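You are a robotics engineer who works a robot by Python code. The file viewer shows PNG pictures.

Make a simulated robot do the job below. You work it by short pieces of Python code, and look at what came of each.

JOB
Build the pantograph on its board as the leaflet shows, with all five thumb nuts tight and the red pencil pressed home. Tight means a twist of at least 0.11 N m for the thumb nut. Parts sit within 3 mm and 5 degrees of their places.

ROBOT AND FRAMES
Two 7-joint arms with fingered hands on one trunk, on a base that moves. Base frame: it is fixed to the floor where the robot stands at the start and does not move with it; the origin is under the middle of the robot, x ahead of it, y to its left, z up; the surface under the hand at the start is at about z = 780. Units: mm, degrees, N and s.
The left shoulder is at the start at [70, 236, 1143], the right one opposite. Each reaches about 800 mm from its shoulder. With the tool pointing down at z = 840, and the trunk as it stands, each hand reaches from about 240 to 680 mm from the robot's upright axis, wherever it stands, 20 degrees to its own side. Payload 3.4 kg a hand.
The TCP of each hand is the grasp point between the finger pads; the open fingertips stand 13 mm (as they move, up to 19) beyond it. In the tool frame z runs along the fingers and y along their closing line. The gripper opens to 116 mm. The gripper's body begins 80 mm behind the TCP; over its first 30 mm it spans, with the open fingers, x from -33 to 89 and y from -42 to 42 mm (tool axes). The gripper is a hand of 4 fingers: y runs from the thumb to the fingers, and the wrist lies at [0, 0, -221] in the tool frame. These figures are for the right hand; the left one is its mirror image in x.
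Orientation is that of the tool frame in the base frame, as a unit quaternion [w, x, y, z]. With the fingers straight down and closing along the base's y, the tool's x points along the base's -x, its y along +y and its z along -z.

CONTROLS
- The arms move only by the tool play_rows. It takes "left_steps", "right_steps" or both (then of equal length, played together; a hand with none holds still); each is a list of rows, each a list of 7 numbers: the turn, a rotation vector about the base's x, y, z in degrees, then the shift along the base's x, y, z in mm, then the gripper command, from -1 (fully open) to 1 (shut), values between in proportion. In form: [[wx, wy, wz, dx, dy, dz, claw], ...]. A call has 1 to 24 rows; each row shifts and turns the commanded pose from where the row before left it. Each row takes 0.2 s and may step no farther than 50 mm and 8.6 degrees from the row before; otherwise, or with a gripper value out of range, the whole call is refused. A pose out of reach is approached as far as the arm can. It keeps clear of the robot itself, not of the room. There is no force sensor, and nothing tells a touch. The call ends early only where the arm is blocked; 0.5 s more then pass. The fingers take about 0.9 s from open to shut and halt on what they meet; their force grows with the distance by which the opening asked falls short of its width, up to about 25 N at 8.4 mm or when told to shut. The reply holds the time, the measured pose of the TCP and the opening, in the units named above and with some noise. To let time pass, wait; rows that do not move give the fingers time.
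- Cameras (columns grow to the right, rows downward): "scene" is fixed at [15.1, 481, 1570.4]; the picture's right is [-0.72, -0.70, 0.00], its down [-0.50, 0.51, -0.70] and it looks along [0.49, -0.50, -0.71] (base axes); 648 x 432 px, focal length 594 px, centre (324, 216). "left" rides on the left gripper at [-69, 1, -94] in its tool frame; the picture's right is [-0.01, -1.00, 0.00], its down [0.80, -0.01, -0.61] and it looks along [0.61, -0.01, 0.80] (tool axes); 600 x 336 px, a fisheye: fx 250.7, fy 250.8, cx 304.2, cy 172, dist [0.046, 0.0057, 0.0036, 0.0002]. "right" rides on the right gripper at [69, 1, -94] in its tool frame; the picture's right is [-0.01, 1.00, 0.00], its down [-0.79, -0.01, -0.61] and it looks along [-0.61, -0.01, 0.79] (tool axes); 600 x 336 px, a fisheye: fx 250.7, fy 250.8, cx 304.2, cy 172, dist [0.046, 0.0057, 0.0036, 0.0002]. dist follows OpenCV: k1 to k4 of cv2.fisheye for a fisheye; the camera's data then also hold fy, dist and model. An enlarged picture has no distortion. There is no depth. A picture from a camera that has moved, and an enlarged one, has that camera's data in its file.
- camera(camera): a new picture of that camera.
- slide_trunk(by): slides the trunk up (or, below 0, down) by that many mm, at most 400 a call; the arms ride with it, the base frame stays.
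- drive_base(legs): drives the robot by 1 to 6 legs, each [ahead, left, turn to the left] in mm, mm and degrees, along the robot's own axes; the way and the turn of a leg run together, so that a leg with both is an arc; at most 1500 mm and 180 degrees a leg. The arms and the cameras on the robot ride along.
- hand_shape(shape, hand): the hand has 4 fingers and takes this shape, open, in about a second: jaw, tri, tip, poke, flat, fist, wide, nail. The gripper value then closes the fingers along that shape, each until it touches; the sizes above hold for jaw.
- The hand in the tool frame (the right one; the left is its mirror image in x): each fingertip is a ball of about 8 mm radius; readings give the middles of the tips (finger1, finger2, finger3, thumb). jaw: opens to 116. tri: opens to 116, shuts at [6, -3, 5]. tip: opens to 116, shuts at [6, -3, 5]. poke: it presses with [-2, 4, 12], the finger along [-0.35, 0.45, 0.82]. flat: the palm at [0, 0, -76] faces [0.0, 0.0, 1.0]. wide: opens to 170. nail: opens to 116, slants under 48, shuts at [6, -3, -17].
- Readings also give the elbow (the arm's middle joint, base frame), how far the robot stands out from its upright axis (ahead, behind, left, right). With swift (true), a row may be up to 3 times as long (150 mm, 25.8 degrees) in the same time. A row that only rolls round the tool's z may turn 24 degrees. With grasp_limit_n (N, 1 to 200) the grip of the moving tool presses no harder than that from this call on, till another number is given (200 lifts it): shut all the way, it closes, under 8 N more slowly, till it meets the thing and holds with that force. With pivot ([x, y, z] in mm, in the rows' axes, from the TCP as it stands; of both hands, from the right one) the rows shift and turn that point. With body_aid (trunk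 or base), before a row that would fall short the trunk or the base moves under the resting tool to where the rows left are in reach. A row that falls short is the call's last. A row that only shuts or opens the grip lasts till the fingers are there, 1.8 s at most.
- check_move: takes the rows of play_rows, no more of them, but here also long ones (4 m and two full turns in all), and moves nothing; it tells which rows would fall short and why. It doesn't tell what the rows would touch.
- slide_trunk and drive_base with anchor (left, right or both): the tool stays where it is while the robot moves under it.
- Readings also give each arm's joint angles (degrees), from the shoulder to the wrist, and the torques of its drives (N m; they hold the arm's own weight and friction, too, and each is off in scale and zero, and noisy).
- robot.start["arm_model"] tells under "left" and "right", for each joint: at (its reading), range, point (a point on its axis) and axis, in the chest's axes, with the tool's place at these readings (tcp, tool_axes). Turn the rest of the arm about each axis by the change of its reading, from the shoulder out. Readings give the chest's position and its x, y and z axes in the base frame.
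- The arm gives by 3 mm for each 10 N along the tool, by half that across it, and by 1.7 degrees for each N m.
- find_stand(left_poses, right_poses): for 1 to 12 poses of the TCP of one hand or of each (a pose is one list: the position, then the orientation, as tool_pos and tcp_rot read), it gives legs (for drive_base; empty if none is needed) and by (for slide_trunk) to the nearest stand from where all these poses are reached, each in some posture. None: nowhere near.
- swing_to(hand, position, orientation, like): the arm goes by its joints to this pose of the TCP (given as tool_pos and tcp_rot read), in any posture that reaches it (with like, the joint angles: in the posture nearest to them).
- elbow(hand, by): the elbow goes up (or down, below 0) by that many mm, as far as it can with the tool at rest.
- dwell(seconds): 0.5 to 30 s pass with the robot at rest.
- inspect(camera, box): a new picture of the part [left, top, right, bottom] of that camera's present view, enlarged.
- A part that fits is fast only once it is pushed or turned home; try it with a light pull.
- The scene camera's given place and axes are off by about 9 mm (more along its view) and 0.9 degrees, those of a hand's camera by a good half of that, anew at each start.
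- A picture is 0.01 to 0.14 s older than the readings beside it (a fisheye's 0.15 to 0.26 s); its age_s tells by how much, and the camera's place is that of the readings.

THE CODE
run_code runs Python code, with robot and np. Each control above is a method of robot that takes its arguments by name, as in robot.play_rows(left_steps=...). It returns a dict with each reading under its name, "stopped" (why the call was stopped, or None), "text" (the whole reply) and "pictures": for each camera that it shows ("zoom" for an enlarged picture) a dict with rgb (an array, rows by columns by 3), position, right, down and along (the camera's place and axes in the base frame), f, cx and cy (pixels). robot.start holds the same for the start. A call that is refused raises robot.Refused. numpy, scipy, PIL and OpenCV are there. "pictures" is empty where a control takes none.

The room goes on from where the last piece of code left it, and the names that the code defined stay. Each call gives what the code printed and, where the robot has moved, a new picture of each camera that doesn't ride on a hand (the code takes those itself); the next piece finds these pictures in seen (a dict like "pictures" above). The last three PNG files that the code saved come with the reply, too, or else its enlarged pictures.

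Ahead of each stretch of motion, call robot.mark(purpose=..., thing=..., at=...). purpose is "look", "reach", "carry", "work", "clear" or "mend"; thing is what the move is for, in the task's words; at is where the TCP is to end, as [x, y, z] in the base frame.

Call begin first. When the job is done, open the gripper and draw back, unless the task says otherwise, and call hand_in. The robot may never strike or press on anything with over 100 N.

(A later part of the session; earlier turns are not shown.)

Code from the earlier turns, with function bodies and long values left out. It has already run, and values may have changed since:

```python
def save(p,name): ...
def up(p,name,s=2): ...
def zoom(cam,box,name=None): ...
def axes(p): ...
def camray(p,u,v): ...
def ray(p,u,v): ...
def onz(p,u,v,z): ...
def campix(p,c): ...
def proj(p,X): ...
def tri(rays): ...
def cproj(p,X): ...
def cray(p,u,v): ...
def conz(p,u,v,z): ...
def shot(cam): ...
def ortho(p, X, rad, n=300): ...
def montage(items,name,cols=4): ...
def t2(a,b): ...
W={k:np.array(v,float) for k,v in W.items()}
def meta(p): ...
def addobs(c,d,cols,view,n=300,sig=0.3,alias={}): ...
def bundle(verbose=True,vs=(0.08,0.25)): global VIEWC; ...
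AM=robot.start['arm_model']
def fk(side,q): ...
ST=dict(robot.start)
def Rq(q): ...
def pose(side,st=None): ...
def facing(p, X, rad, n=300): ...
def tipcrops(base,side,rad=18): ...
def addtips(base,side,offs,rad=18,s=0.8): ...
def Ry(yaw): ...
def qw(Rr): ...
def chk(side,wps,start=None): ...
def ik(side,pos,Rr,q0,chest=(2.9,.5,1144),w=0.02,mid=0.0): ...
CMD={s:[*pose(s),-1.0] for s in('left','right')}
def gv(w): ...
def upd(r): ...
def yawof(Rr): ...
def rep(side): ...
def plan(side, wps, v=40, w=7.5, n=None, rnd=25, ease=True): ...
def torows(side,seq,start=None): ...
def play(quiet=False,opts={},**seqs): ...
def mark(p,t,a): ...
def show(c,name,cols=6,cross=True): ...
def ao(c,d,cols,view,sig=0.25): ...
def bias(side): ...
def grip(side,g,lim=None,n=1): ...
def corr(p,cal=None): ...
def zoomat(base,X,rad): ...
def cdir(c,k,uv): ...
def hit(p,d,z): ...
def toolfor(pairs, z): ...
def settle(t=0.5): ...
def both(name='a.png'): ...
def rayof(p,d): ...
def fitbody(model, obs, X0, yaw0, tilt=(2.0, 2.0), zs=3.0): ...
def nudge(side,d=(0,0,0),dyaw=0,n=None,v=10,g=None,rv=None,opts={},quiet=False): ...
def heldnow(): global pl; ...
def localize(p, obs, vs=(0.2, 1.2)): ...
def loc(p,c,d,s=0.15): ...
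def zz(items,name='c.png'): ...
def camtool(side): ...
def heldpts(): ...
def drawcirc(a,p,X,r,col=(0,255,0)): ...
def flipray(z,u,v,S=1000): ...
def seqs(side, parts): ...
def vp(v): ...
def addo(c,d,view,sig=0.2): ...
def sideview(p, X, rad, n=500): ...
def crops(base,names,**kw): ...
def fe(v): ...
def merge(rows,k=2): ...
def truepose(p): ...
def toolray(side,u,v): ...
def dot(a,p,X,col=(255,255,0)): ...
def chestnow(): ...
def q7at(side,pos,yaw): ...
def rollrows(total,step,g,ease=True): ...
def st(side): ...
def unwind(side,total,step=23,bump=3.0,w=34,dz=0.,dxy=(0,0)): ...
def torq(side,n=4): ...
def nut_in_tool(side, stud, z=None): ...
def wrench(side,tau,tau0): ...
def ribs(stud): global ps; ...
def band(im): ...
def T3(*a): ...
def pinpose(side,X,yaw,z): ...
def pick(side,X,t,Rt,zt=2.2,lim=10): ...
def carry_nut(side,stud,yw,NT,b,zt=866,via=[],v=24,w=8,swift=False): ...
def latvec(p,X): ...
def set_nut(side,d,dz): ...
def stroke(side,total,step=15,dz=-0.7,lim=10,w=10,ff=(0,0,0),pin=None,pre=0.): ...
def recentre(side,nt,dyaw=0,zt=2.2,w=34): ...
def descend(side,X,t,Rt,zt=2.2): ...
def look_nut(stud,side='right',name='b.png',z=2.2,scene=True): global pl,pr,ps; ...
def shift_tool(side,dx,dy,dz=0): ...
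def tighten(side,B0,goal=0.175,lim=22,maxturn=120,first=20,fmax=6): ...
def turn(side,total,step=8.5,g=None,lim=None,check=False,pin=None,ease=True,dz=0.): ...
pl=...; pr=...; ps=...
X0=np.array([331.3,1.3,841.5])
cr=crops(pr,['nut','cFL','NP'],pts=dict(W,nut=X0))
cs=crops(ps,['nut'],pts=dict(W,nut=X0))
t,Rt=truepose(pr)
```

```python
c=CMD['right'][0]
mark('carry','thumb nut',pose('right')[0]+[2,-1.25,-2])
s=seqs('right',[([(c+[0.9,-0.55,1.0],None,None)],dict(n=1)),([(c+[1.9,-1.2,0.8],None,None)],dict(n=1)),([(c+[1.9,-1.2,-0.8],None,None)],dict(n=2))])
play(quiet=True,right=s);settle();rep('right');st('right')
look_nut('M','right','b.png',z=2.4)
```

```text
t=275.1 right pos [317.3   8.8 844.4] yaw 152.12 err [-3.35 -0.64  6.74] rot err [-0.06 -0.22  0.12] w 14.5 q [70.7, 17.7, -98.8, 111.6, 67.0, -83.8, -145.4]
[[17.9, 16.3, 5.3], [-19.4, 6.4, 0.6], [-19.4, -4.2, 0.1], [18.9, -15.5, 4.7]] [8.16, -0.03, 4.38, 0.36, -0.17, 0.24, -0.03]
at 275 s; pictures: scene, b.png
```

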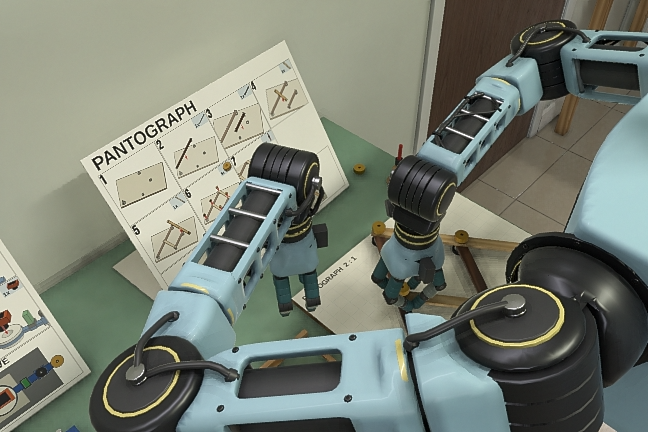

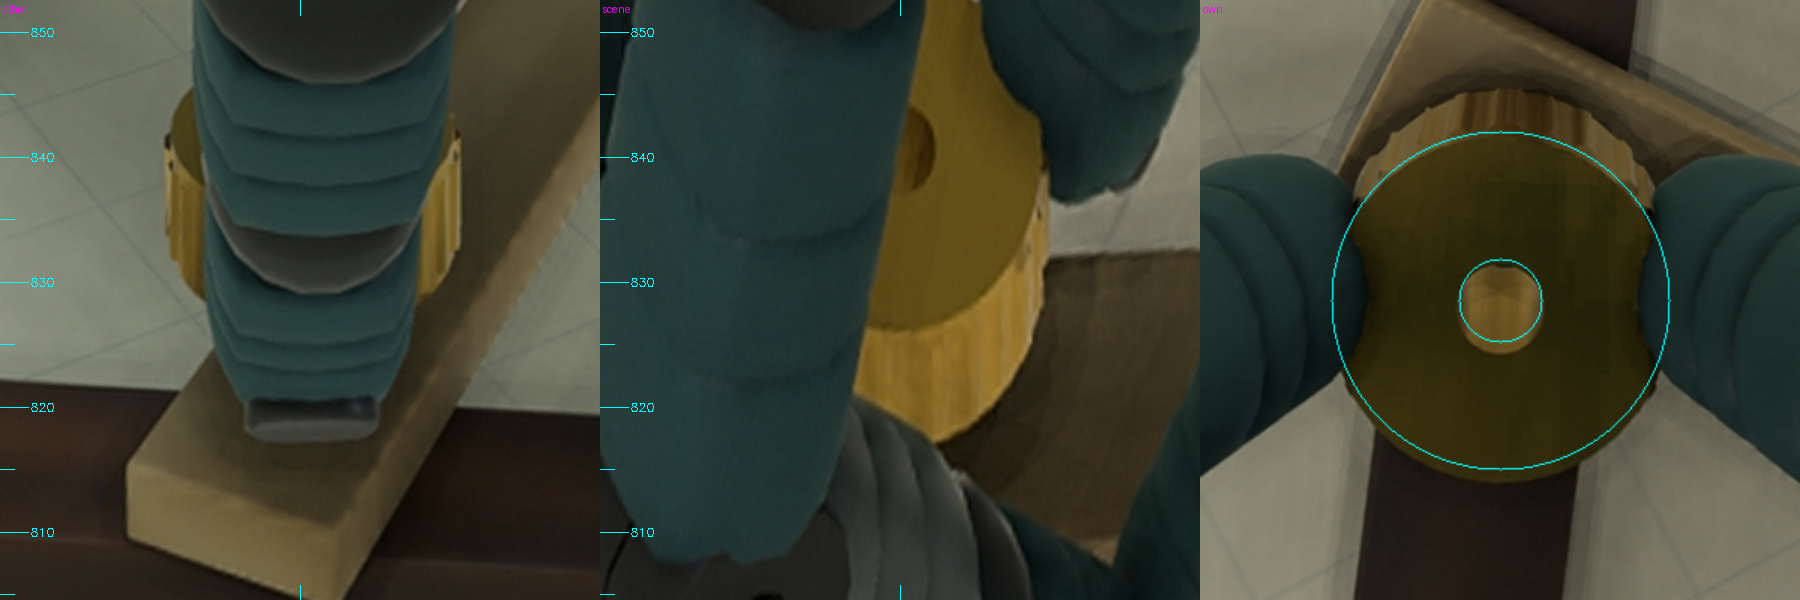

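```python
mark('mend','thumb nut',pose('right')[0]+[0,0,2])
nudge('right',(0,0,3.3),n=1,quiet=True);settle();rep('right');st('right')
look_nut('M','right','b.png',z=2.4)
X0=np.array([333.1,0.2,843.5])
cr=crops(pr,['nut','cFL','NP'],pts=dict(W,nut=X0));cs=crops(ps,['nut'],pts=dict(W,nut=X0))
show({**{'r'+k:v for k,v in cr.items()},**{'s'+k:v for k,v in cs.items()}},'a.png',4)
```

```text
t=276.5 right pos [318.3   8.7 845. ] yaw 152.12 err [-2.35 -0.74  4.04] rot err [-0.03 -0.11  0.12] w 14.4 q [70.7, 18.0, -98.7, 112.0, 67.2, -83.9, -145.4]
[[17.9, 16.3, 5.3], [-19.4, 6.4, 0.6], [-19.4, -4.2, 0.1], [18.9, -15.5, 4.7]] [8.9, -0.56, 5.48, 1.69, 0.03, 0.0, 0.06]
at 276 s; pictures: scene, b.png, a.png
```

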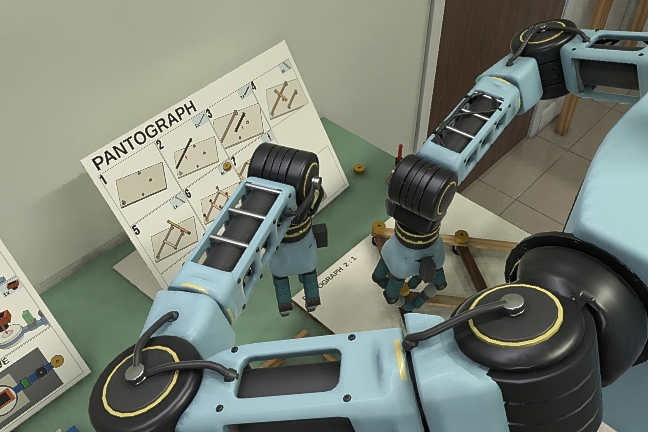

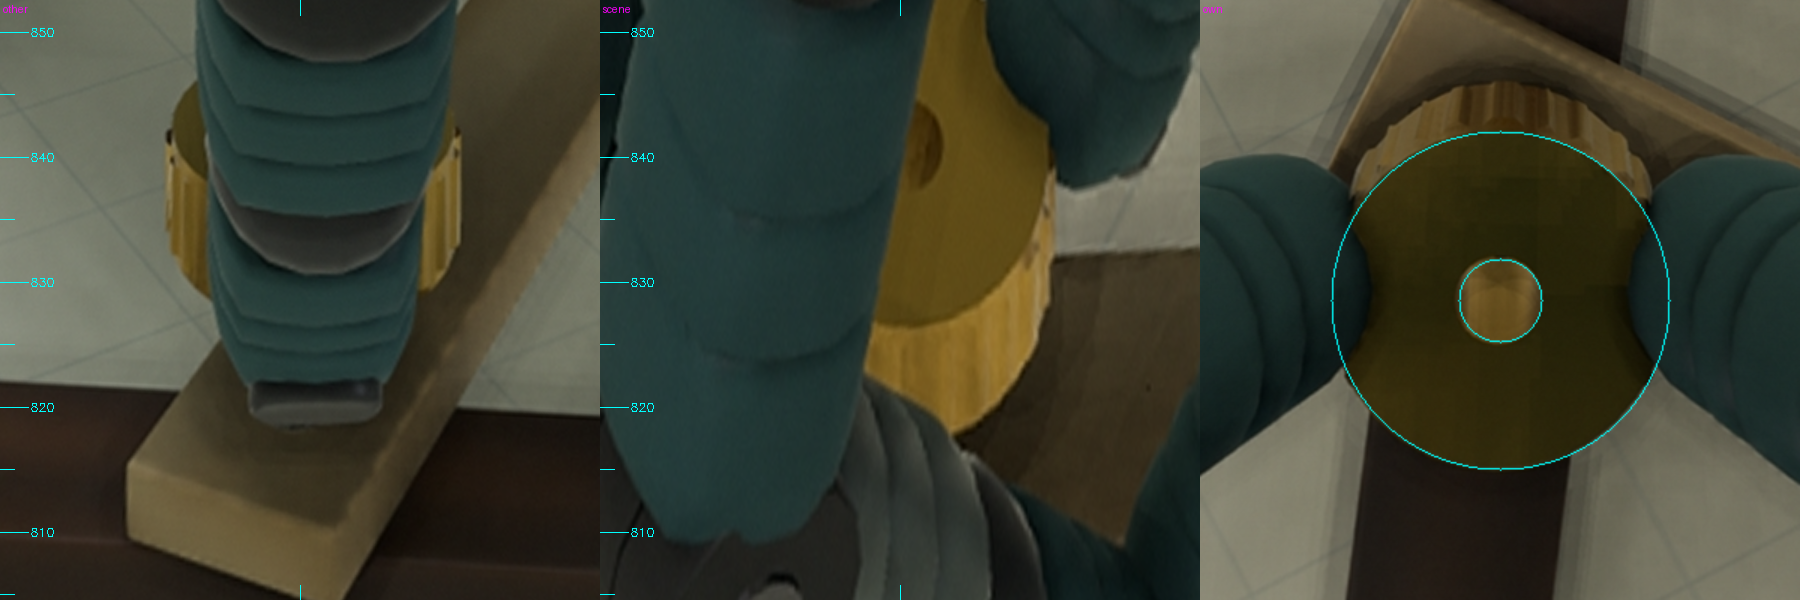

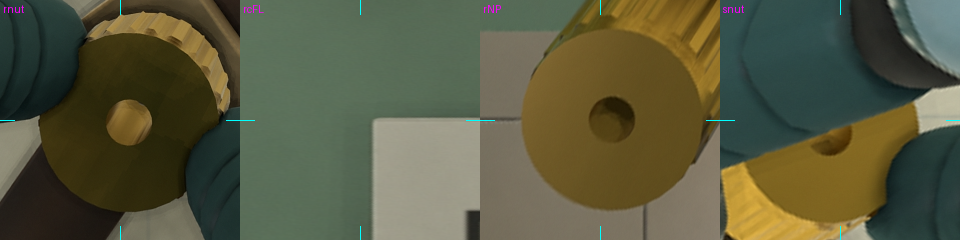

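```python
loc(pr,cr,dict(cFL=(372,117.5),NP=(612,119)))
t,Rt=truepose(pr)
print(t+Rt.apply([19.0,-0.1,2.4]))
T3((pr,cr,'nut',(129,122.5)),(ps,cs,'nut',(829,133)))
cl=crops(pl,['cFL','NB','T','cNR']);show(cl,'a.png',4)
```

```text
view [-0.05 -0.05 -0.03 -1.13  0.55  0.7 ] res [0.02 0.02]
right true [315.33   9.55 844.9 ] true-cmd [-5.33  0.11  3.94] [ 0.   -0.15  0.19] true-read [-2.97  0.85 -0.1 ]
[332.18   0.78 842.54]
nut [332.05   0.82 842.28] [0.07 0.07]
at 276 s; pictures: a.png
```

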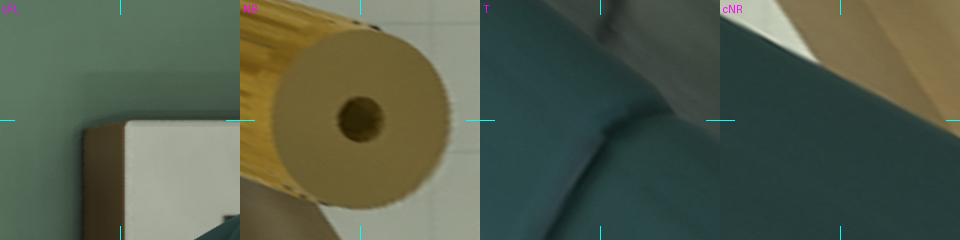

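```python
mark('carry','thumb nut',pose('right')[0]+[1.2,-0.75,0])
nudge('right',(1.3,-0.8,0.4),n=1,quiet=True);settle();rep('right');st('right')
look_nut('M','right','b.png',z=2.4)
cr=crops(pr,['nut','cFL','NP'],pts=dict(W,nut=X0));cs=crops(ps,['nut'],pts=dict(W,nut=X0))
show({**{'r'+k:v for k,v in cr.items()},**{'s'+k:v for k,v in cs.items()}},'a.png',4)
```

```text
t=277.9 right pos [318.8   8.  846.1] yaw 152.12 err [-3.15 -0.64  4.74] rot err [-0.03 -0.11  0.12] w 14.4 q [70.8, 18.0, -98.5, 111.8, 67.4, -83.9, -145.7]
[[17.9, 16.3, 5.3], [-19.4, 6.4, 0.6], [-19.4, -4.2, 0.1], [18.9, -15.5, 4.7]] [9.53, -0.74, 5.92, 1.94, -0.02, 0.14, 0.01]
at 278 s; pictures: scene, b.png, a.png
```

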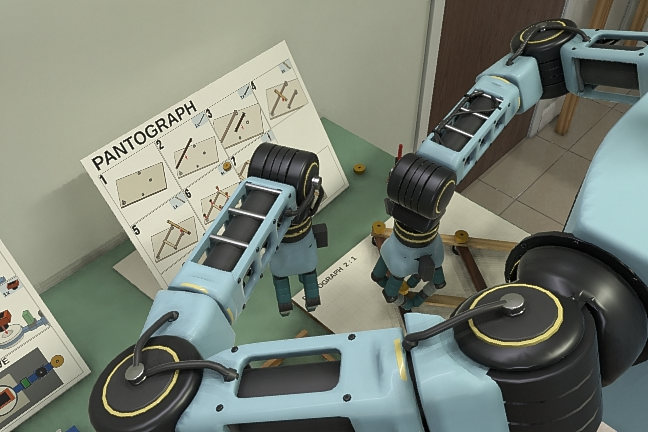

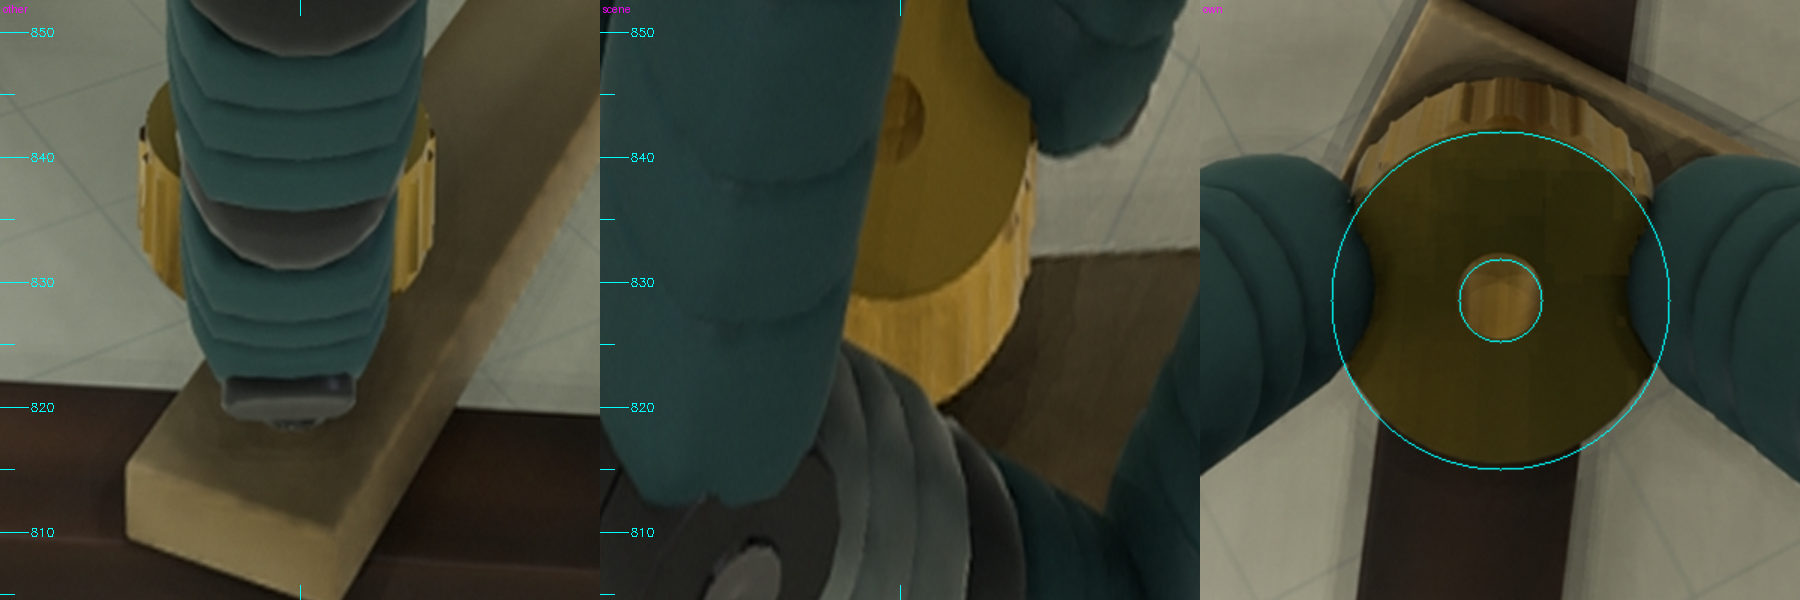

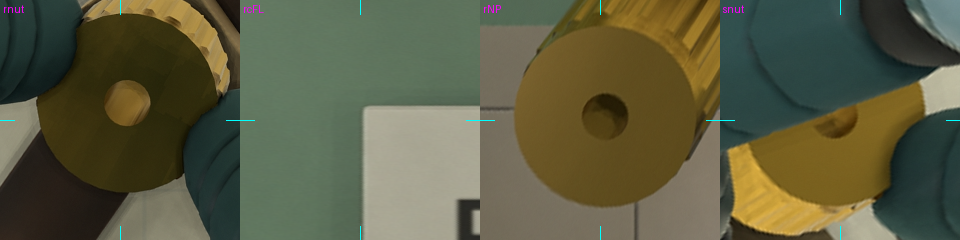

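```python
loc(pr,cr,dict(cFL=(362.5,106),NP=(605,116)))
t,Rt=truepose(pr)
Xn=T3((pr,cr,'nut',(127.5,103)),(ps,cs,'nut',(836,115)))
d=W['M']-Xn;print(d)
if np.hypot(*d[:2])<1.1:
    mark('carry','thumb nut',pose('right')[0]+[0,0,-4.5])
    nudge('right',(0,0,-4.5),n=3,quiet=True);settle();rep('right');st('right')
    look_nut('M','right','b.png',z=2.4)
```

```text
view [-0.09  0.04  0.01 -0.49  0.58  1.31] res [0.02 0.01]
right true [317.28   9.18 845.67] true-cmd [-4.68  0.55  4.31] [ 0.04 -0.13  0.15] true-read [-1.52  1.18 -0.43]
nut [334.09   0.28 842.78] [0.08 0.08]
[ -0.98  -0.1  -12.22]
t=279.6 right pos [319.5   8.3 841. ] yaw 152.12 err [-2.45 -0.34  4.14] rot err [-0.03 -0.11  0.12] w 14.4 q [70.4, 18.1, -99.0, 111.4, 66.8, -83.4, -145.9]
[[17.9, 16.3, 5.3], [-19.4, 6.4, 0.6], [-19.4, -4.2, 0.1], [18.9, -15.5, 4.7]] [9.03, -0.73, 6.06, 1.44, 0.03, 0.16, 0.07]
at 280 s; pictures: scene, b.png
```

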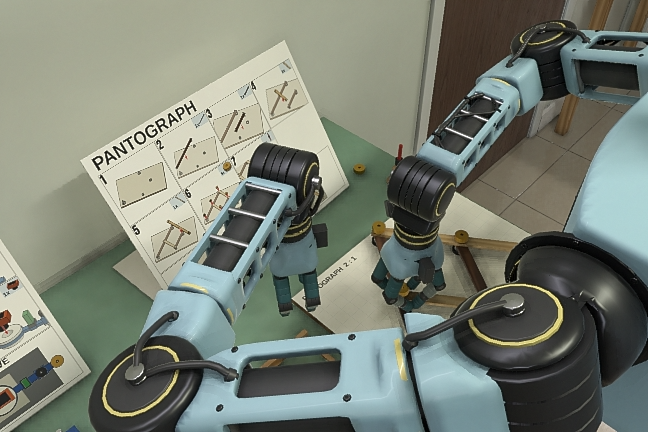

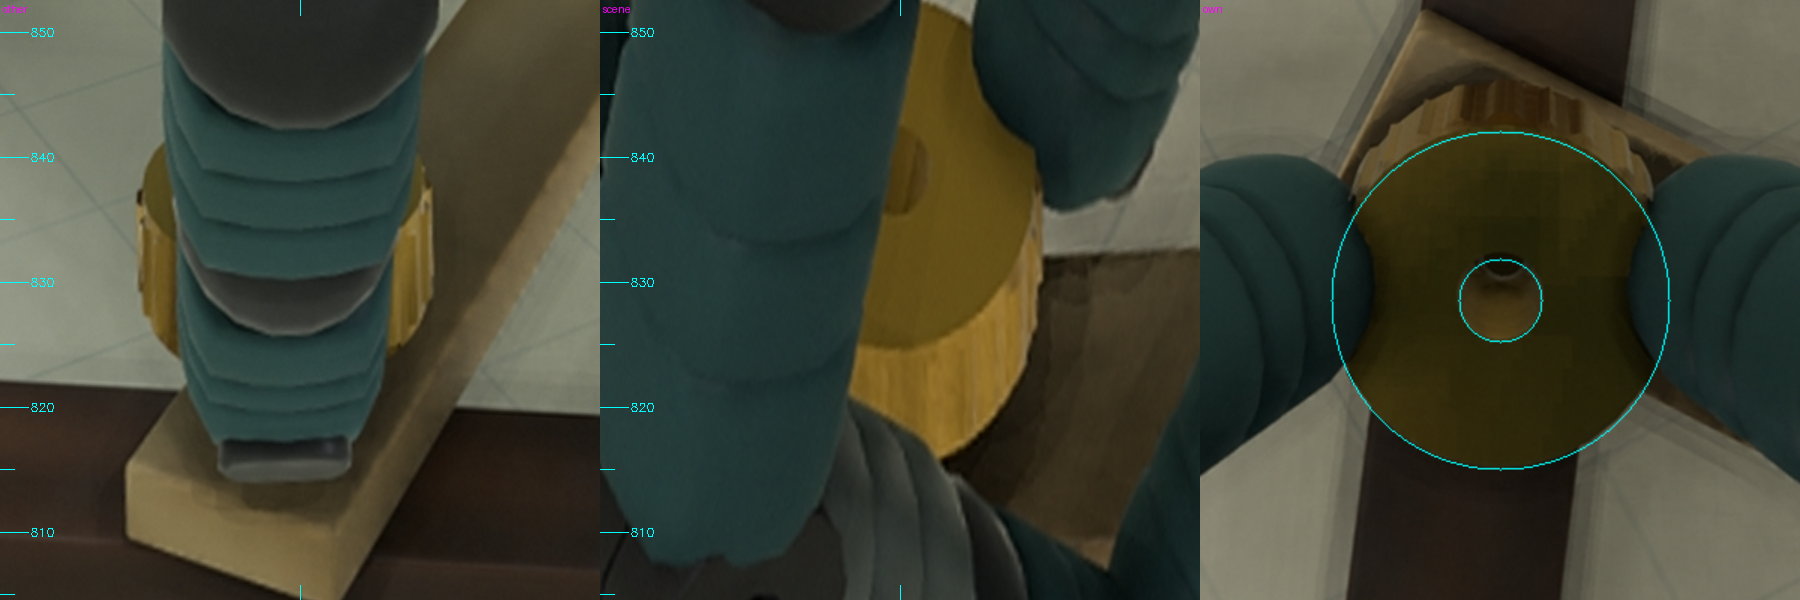

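```python
print(AM['right']['range'])
mark('work','thumb nut',pose('right')[0]+[0,0,-3])
nudge('right',(-0.5,0.2,-2.7),n=2,quiet=True)
stroke('right',-306,dz=-0.7,ff=(0.3,0.4,-1.2))
settle();look_nut('M','right','b.png',z=2.4)
```

```text
[[-66.0, 170.0], [-23.0, 147.0], [-147.0, 147.0], [2.0, 144.0], [-164.0, 164.0], [-115.0, 115.0], [-172.0, 172.0]]
[[19.3, 16.4, 4.3], [-19.4, 6.4, 0.6], [-19.4, -4.2, 0.1], [17.8, -16.6, 4.5]] [6.29, -1.22, 3.93, 3.42, -0.16, -0.11, 0.17]
t=285.7 right pos [316.9 -10.5 836.3] yaw -153.98 err [-4.55 -2.49  4.04] rot err [-0.03  0.11  0.02] w 14.7 q [33.6, 17.7, -66.9, 114.2, 39.8, -107.9, 140.4]
at 286 s; pictures: scene, b.png
```

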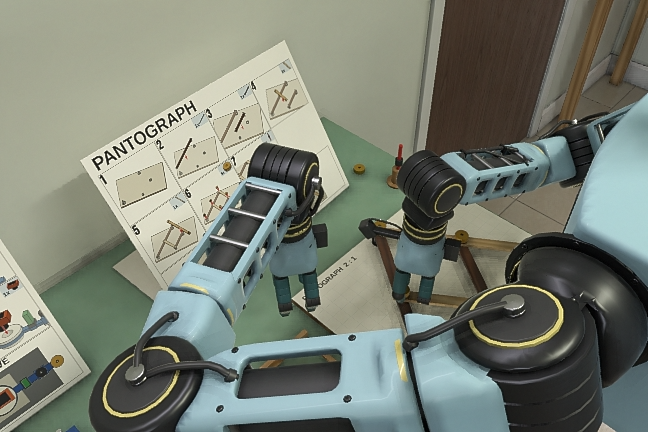

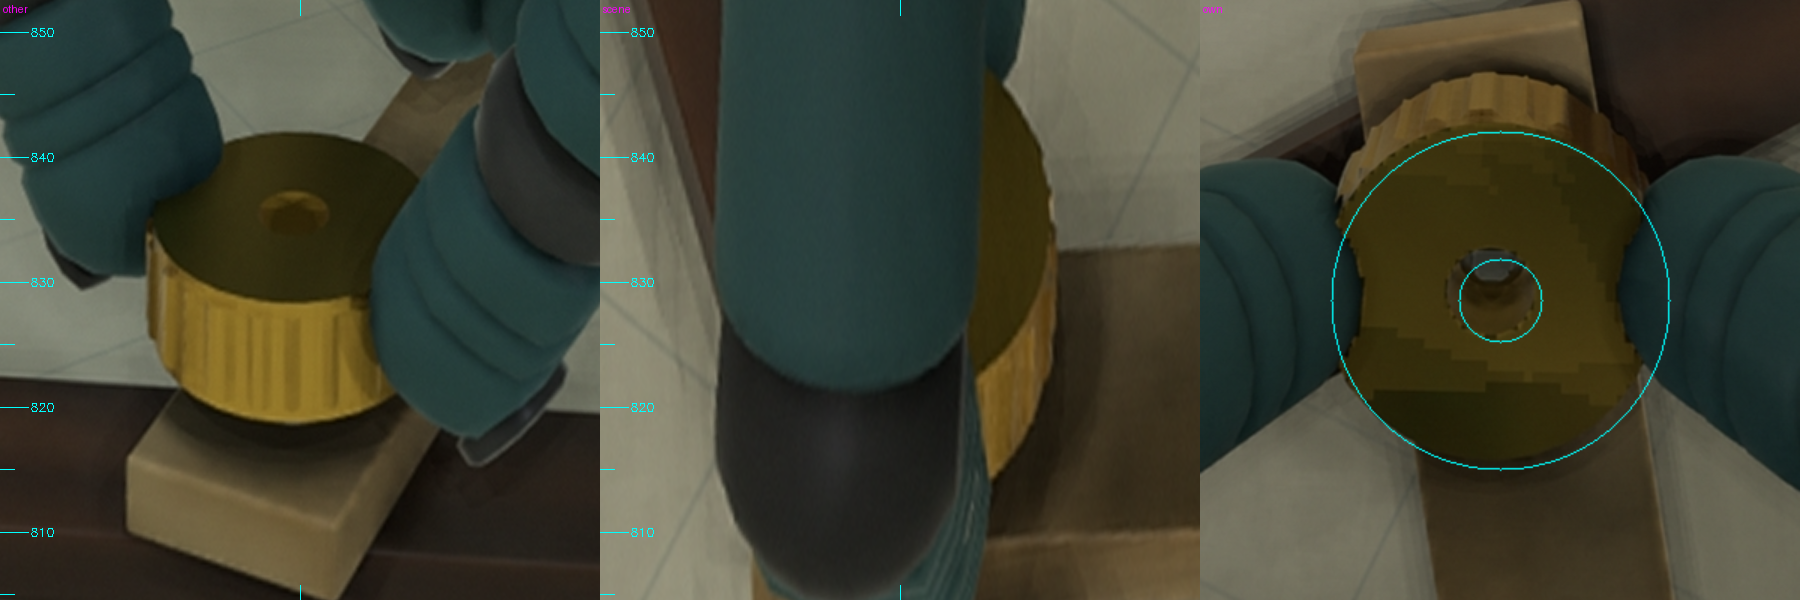

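```python
mark('work','thumb nut',pose('right')[0])
unwind('right',306,dz=0.8,dxy=(-0.3,-0.4));settle();rep('right');st('right')
look_nut('M','right','b.png',z=2.2)
```

```text
t=291.4 right pos [317.9   8.8 838.4] yaw 152.09 err [-3.55 -0.04  5.34] rot err [ 0.11 -0.03  0.09] w 34.1 q [76.8, 16.8, -105.2, 111.5, 70.6, -77.3, -143.5]
[[18.9, 25.0, 4.8], [-18.8, 24.9, 5.2], [-19.3, -23.8, 4.9], [17.9, -26.0, 4.8]] [9.34, -0.22, 6.08, 1.19, 0.06, 0.13, 0.03]
at 291 s; pictures: scene, b.png
```

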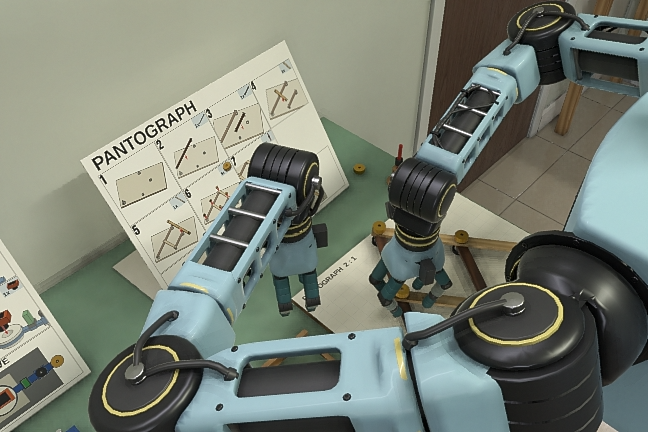

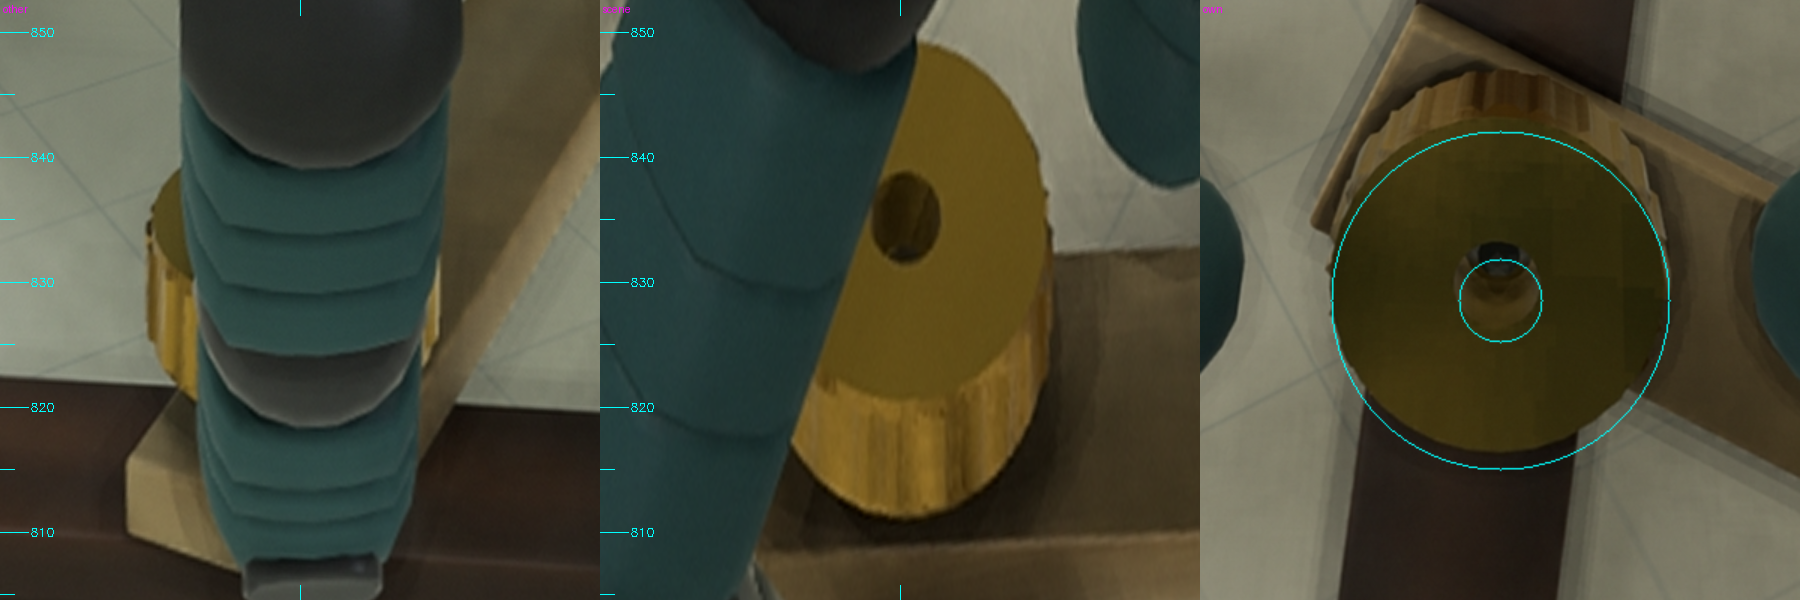

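```python
mark('work','thumb nut',pose('right')[0])
nudge('right',(0.6,-0.3,-0.7),n=1,quiet=True)
stroke('right',-320,dz=-0.7,ff=(0.3,0.4,-0.8))
settle();look_nut('M','right','b.png',z=2.2)
```

```text
[[19.0, 14.4, 2.6], [-19.5, 6.5, 0.5], [-19.4, -5.9, 0.7], [18.4, -18.6, 4.0]] [7.89, -1.3, 3.83, 3.21, -0.3, 0.08, 0.07]
t=297.7 right pos [317.1  -5.7 837.1] yaw -167.94 err [-3.45 -1.77  6.24] rot err [0.09 0.24 0.06] w 18.2 q [31.3, 15.8, -65.1, 113.3, 37.2, -109.3, 152.6]
at 298 s; pictures: scene, b.png
```

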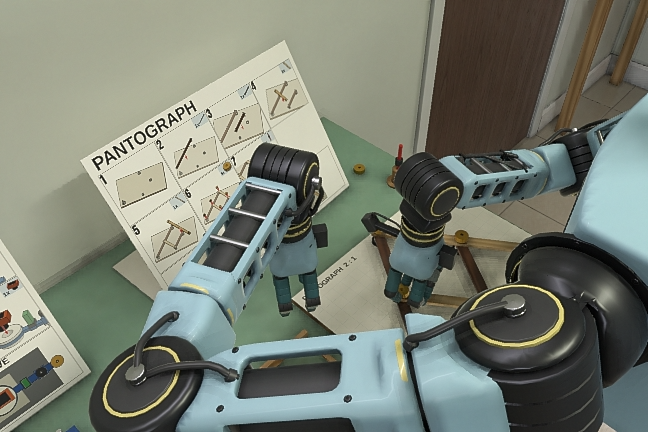

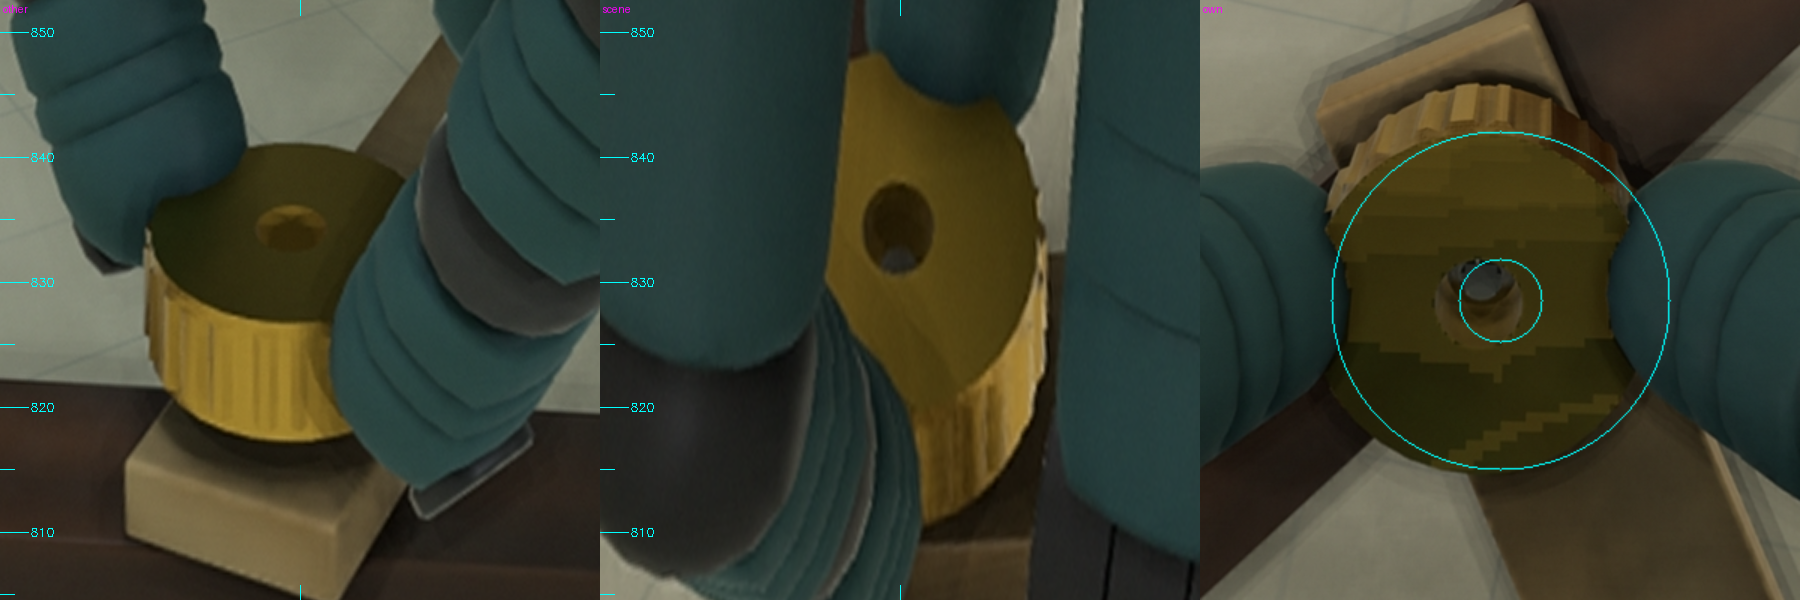

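```python
mark('work','thumb nut',pose('right')[0])
unwind('right',320,dz=0.8,dxy=(-0.3,-0.2))
stroke('right',-320,dz=-0.6,ff=(0.3,0.4,-0.8))
pl=shot('left');a1=sideview(pl,W['M']+[0,0,-2],24,600)
unwind('right',320,dz=0.8,dxy=(-0.3,-0.4));settle();rep('right');st('right')
look_nut('M','right','b.png',z=2.2);montage([(a1,'after3')],'a.png',1)
```

```text
[[19.5, 15.3, 3.7], [-18.5, 4.9, 0.9], [-19.2, -6.1, 1.3], [17.2, -17.3, 4.4]] [5.71, -1.95, 3.12, 3.62, 0.3, -0.09, 0.1]
t=308.5 right pos [317.9  -6.2 835.6] yaw -168.18 err [-2.65 -2.47  5.34] rot err [ 0.09  0.24 -0.18] w 15.9 q [31.6, 15.8, -65.4, 113.1, 37.4, -109.1, 153.0]
t=313.6 right pos [318.3   8.3 836.8] yaw 151.87 err [-3.75 -0.44  5.74] rot err [-0.11  0.03 -0.13] w 34.0 q [77.1, 16.6, -105.5, 110.9, 71.0, -77.0, -143.7]
[[19.2, 25.0, 5.0], [-19.0, 24.0, 5.0], [-19.2, -24.3, 5.1], [18.3, -24.8, 5.0]] [10.41, -0.24, 5.82, 1.13, 0.09, 0.19, 0.0]
at 314 s; pictures: scene, b.png, a.png
```

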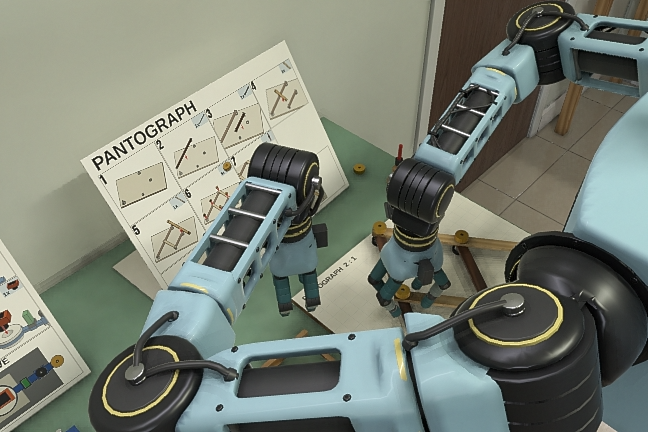

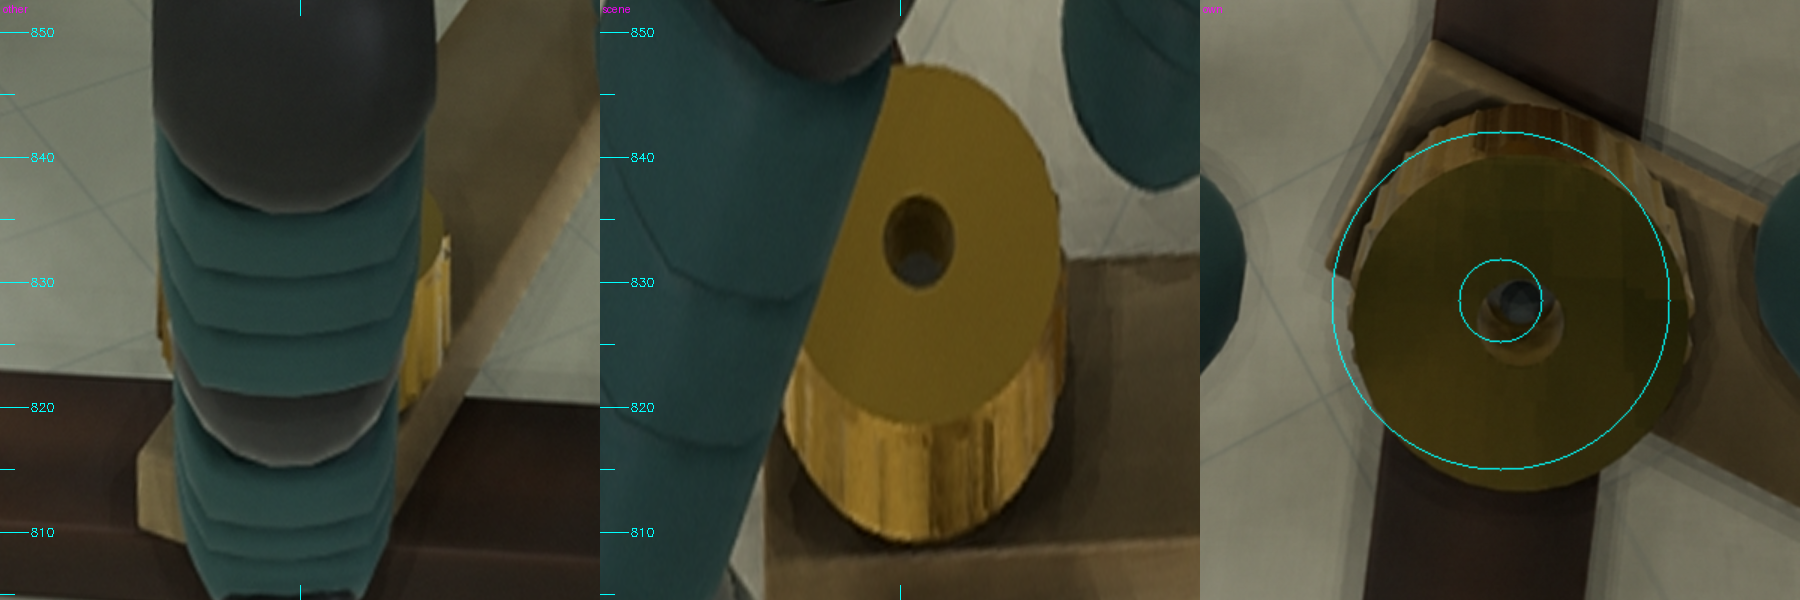

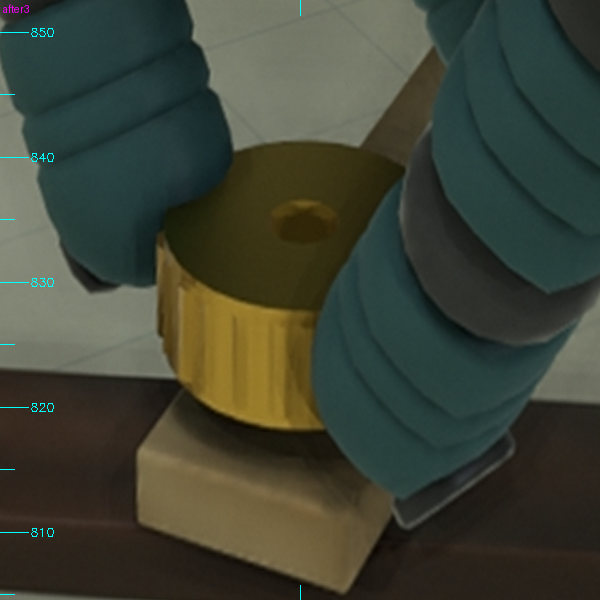

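```python
mark('work','thumb nut',pose('right')[0])
recentre('right',np.array([17.9,1.0,2.4]))
T0=np.vstack([ST['right_joint torques'],torq('right',2)]);B0=T0.mean(0);print(T0)
tot=tighten('right',B0,maxturn=190,first=16,goal=0.17)
look_nut('M','right','b.png',z=2.2)
```

```text
t=314.5 right pos [317.8   6.5 835.5] yaw 151.87 err [-2.81 -1.87  4.64] rot err [-0.11  0.03 -0.13] w 34.0 q [77.0, 16.6, -105.6, 111.1, 70.9, -77.0, -143.4]
[[19.2, 25.0, 5.0], [-19.0, 24.0, 5.0], [-19.2, -24.3, 5.1], [18.3, -24.8, 5.0]] [9.71, -0.8, 6.32, 1.32, 0.06, 0.2, 0.07]
[[ 9.71 -0.8   6.32  1.32  0.06  0.2   0.07]
 [ 9.32 -0.47  6.2   1.28  0.02  0.15  0.02]
 [ 9.26 -0.6   6.03  1.84  0.07  0.11  0.02]]
grip [-0.26 -0.17 -1.7  -0.01]
16 [-0.22  0.17  0.83 -0.01] [-0.01] [18.5, 15.6, 4.1] [18.1, -15.2, 2.4]
32 [1.03 0.23 2.01 0.05] [0.05] [18.5, 15.6, 4.1] [18.1, -15.2, 2.4]
40 [ 0.51 -0.03  0.57 -0.03] [-0.03] [18.5, 15.6, 4.1] [19.1, -14.7, 2.9]
56 [-0.28 -0.32 -1.16  0.04] [0.04] [18.5, 15.6, 4.1] [19.1, -14.7, 2.9]
72 [ 0.31 -0.93 -1.1   0.02] [0.02] [18.5, 15.6, 4.1] [19.1, -14.7, 2.9]
88 [-1.29 -1.3   1.05  0.02] [0.01] [18.5, 15.6, 4.1] [17.9, -16.4, 3.3]
104 [-2.39 -2.65  0.28  0.09] [0.09] [18.5, 15.6, 4.1] [17.9, -16.4, 3.3]
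112 [-3.25 -2.62 -1.33  0.  ] [0.] [18.5, 15.6, 4.1] [17.9, -16.4, 3.3]
128 [-1.46 -2.72 -1.52  0.02] [0.02] [18.5, 15.6, 4.1] [17.9, -16.4, 3.3]
144 [-3.77 -2.54 -2.8   0.1 ] [0.1] [18.5, 15.6, 4.1] [17.9, -16.4, 3.3]
152 [-4.95 -2.52 -2.51  0.14] [0.14 0.15] [18.5, 15.6, 4.1] [17.9, -16.4, 3.3]
157 [-4.41 -1.35 -2.55  0.19] [0.2  0.17] [18.5, 15.6, 4.1] [18.0, -15.8, 4.2]
at 328 s; pictures: scene, b.png
```

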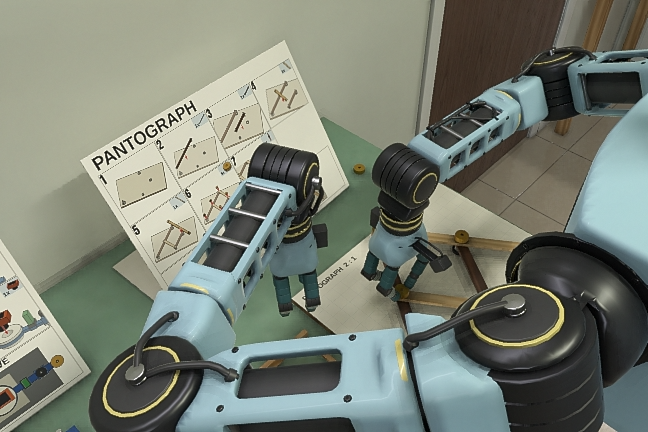

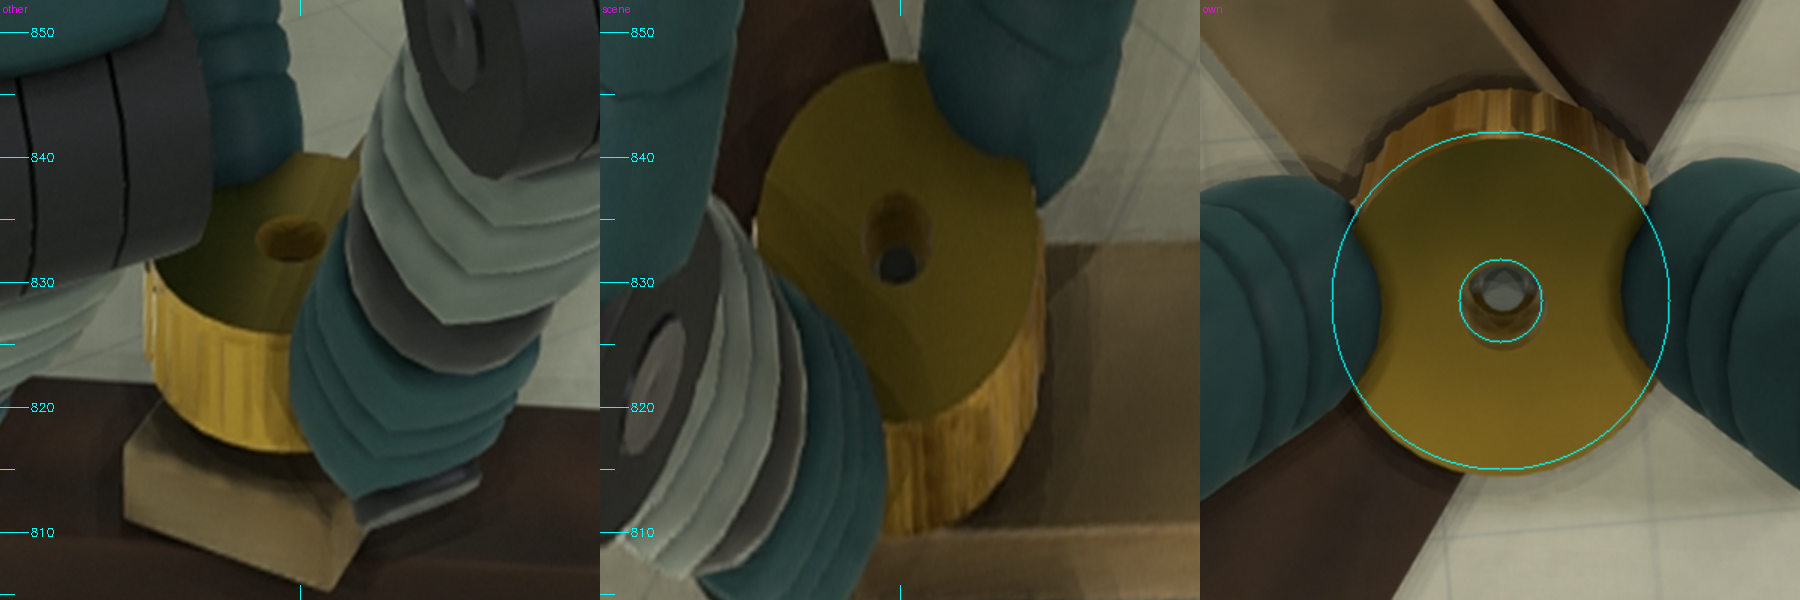

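```python
T=torq('right',3);print(T, ST['right_joint angles']);print(wrench('right',T.mean(0),B0))
```

```text
[[11.45  0.19  6.74  1.46 -0.68 -0.14  0.12]
 [10.81  0.18  7.53  1.15 -0.72 -0.1   0.18]
 [11.23  0.2   6.85  1.44 -0.77 -0.04  0.12]] [60.4, 20.3, -88.1, 106.4, 61.1, -89.5, 0.6]
[-3.51 -1.02 -2.31  0.12]
at 330 s; pictures: scene
```

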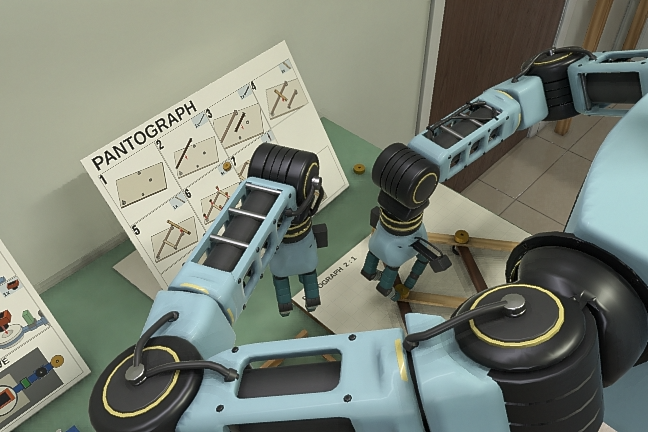

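```python
def more(side,B0,step=6,goal=0.19,nmax=4,ns=3):
    for i in range(nmax):
        turn(side,-step,ease=False,dz=0.)
        T=np.vstack([ST[side+'_joint torques'],torq(side,ns-1)]);w=wrench(side,T.mean(0),B0)
        print(i,w,T[:,6],ST[side+'_fingertips'][0],ST[side+'_fingertips'][3])
        if w[3]>=goal or np.hypot(w[0],w[1])>7: break
mark('work','thumb nut',pose('right')[0])
more('right',B0,step=8,nmax=3)
look_nut('M','right','b.png',z=2.2)
```

```text
0 [-3.04 -0.59 -2.66  0.17] [0.25 0.16 0.2 ] [18.5, 15.6, 4.1] [18.2, -16.1, 4.1]
1 [-7.63 -1.24 -1.29  0.13] [0.18 0.13 0.12] [19.1, 15.4, 4.6] [18.9, -15.5, 4.1]
at 334 s; pictures: scene, b.png
```

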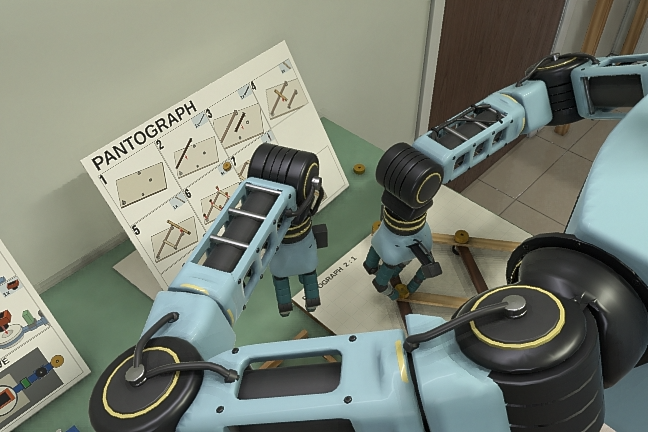

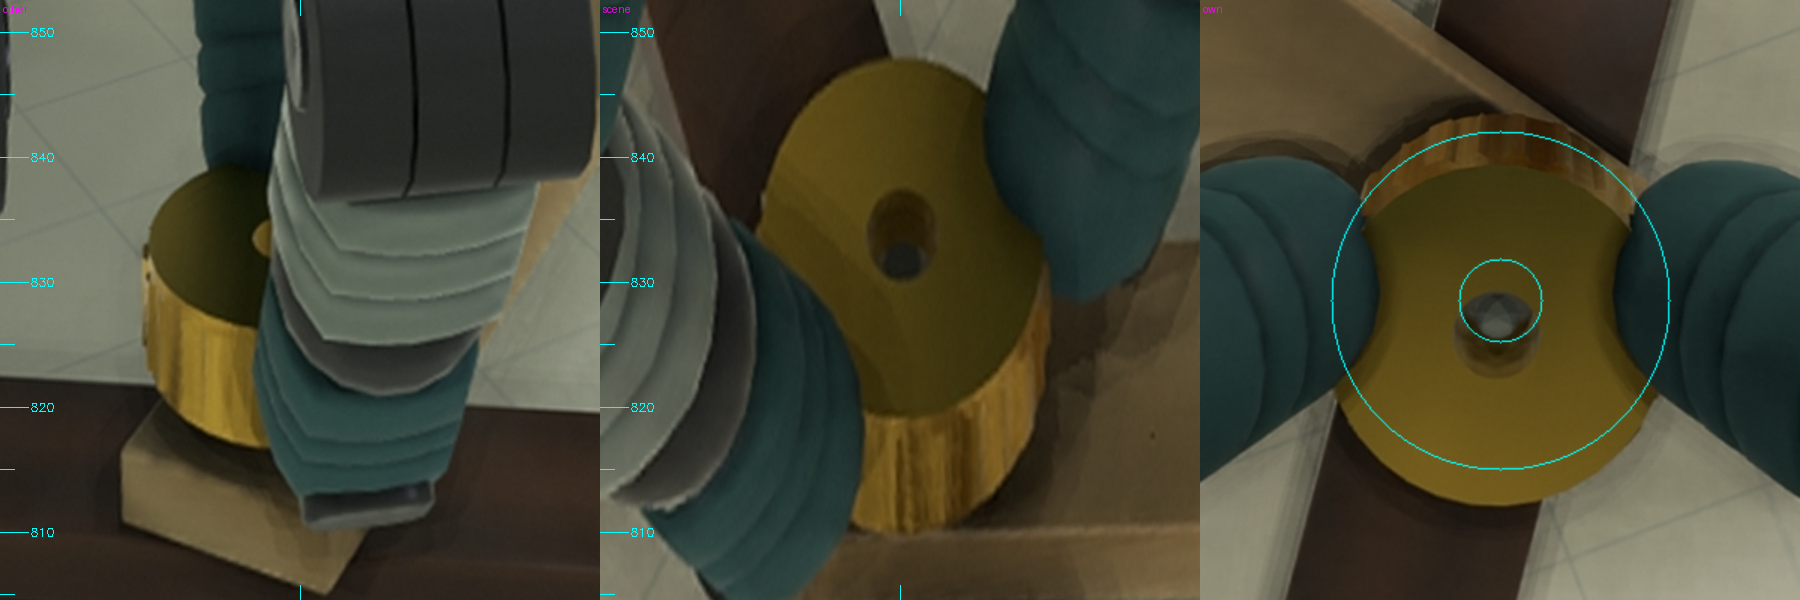

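```python
mark('work','thumb nut',pose('right')[0])
grip('right',gv(34));settle();st('right');rep('right')
T1=np.vstack([ST['right_joint torques'],torq('right',2)]);B1=T1.mean(0);print(T1)
print('with local baseline',wrench('right',np.array([11.16,0.19,7.04,1.35,-0.72,-0.09,0.14]),B1))
look_nut('M','right','b.png',z=2.2)
```

```text
t=335.0 right pos [350.7  -7.9 834.7] yaw -21.09 err [-4.43 -0.54  4.19] rot err [ 0.09 -0.13 -0.09] w 32.6 q [58.1, 21.4, -85.9, 107.5, 59.1, -91.2, 15.7]
[[18.7, 24.7, 5.3], [-19.3, 24.9, 5.4], [-19.3, -24.7, 5.2], [19.7, -24.8, 4.9]] [9.21, -0.82, 5.86, 2.58, 0.07, 0.17, 0.03]
t=335.6 right pos [350.6  -7.8 834.7] yaw -21.09 err [-4.53 -0.44  4.19] rot err [ 0.09 -0.13 -0.09] w 33.1 q [58.1, 21.4, -85.9, 107.5, 59.1, -91.2, 15.7]
[[ 9.21 -0.82  5.86  2.58  0.07  0.17  0.03]
 [ 8.92 -0.65  5.71  2.44  0.18  0.16  0.04]
 [ 9.   -0.8   5.65  2.67  0.09  0.18  0.04]]
with local baseline [-4.06 -0.1  -2.    0.11]
at 337 s; pictures: scene, b.png
```

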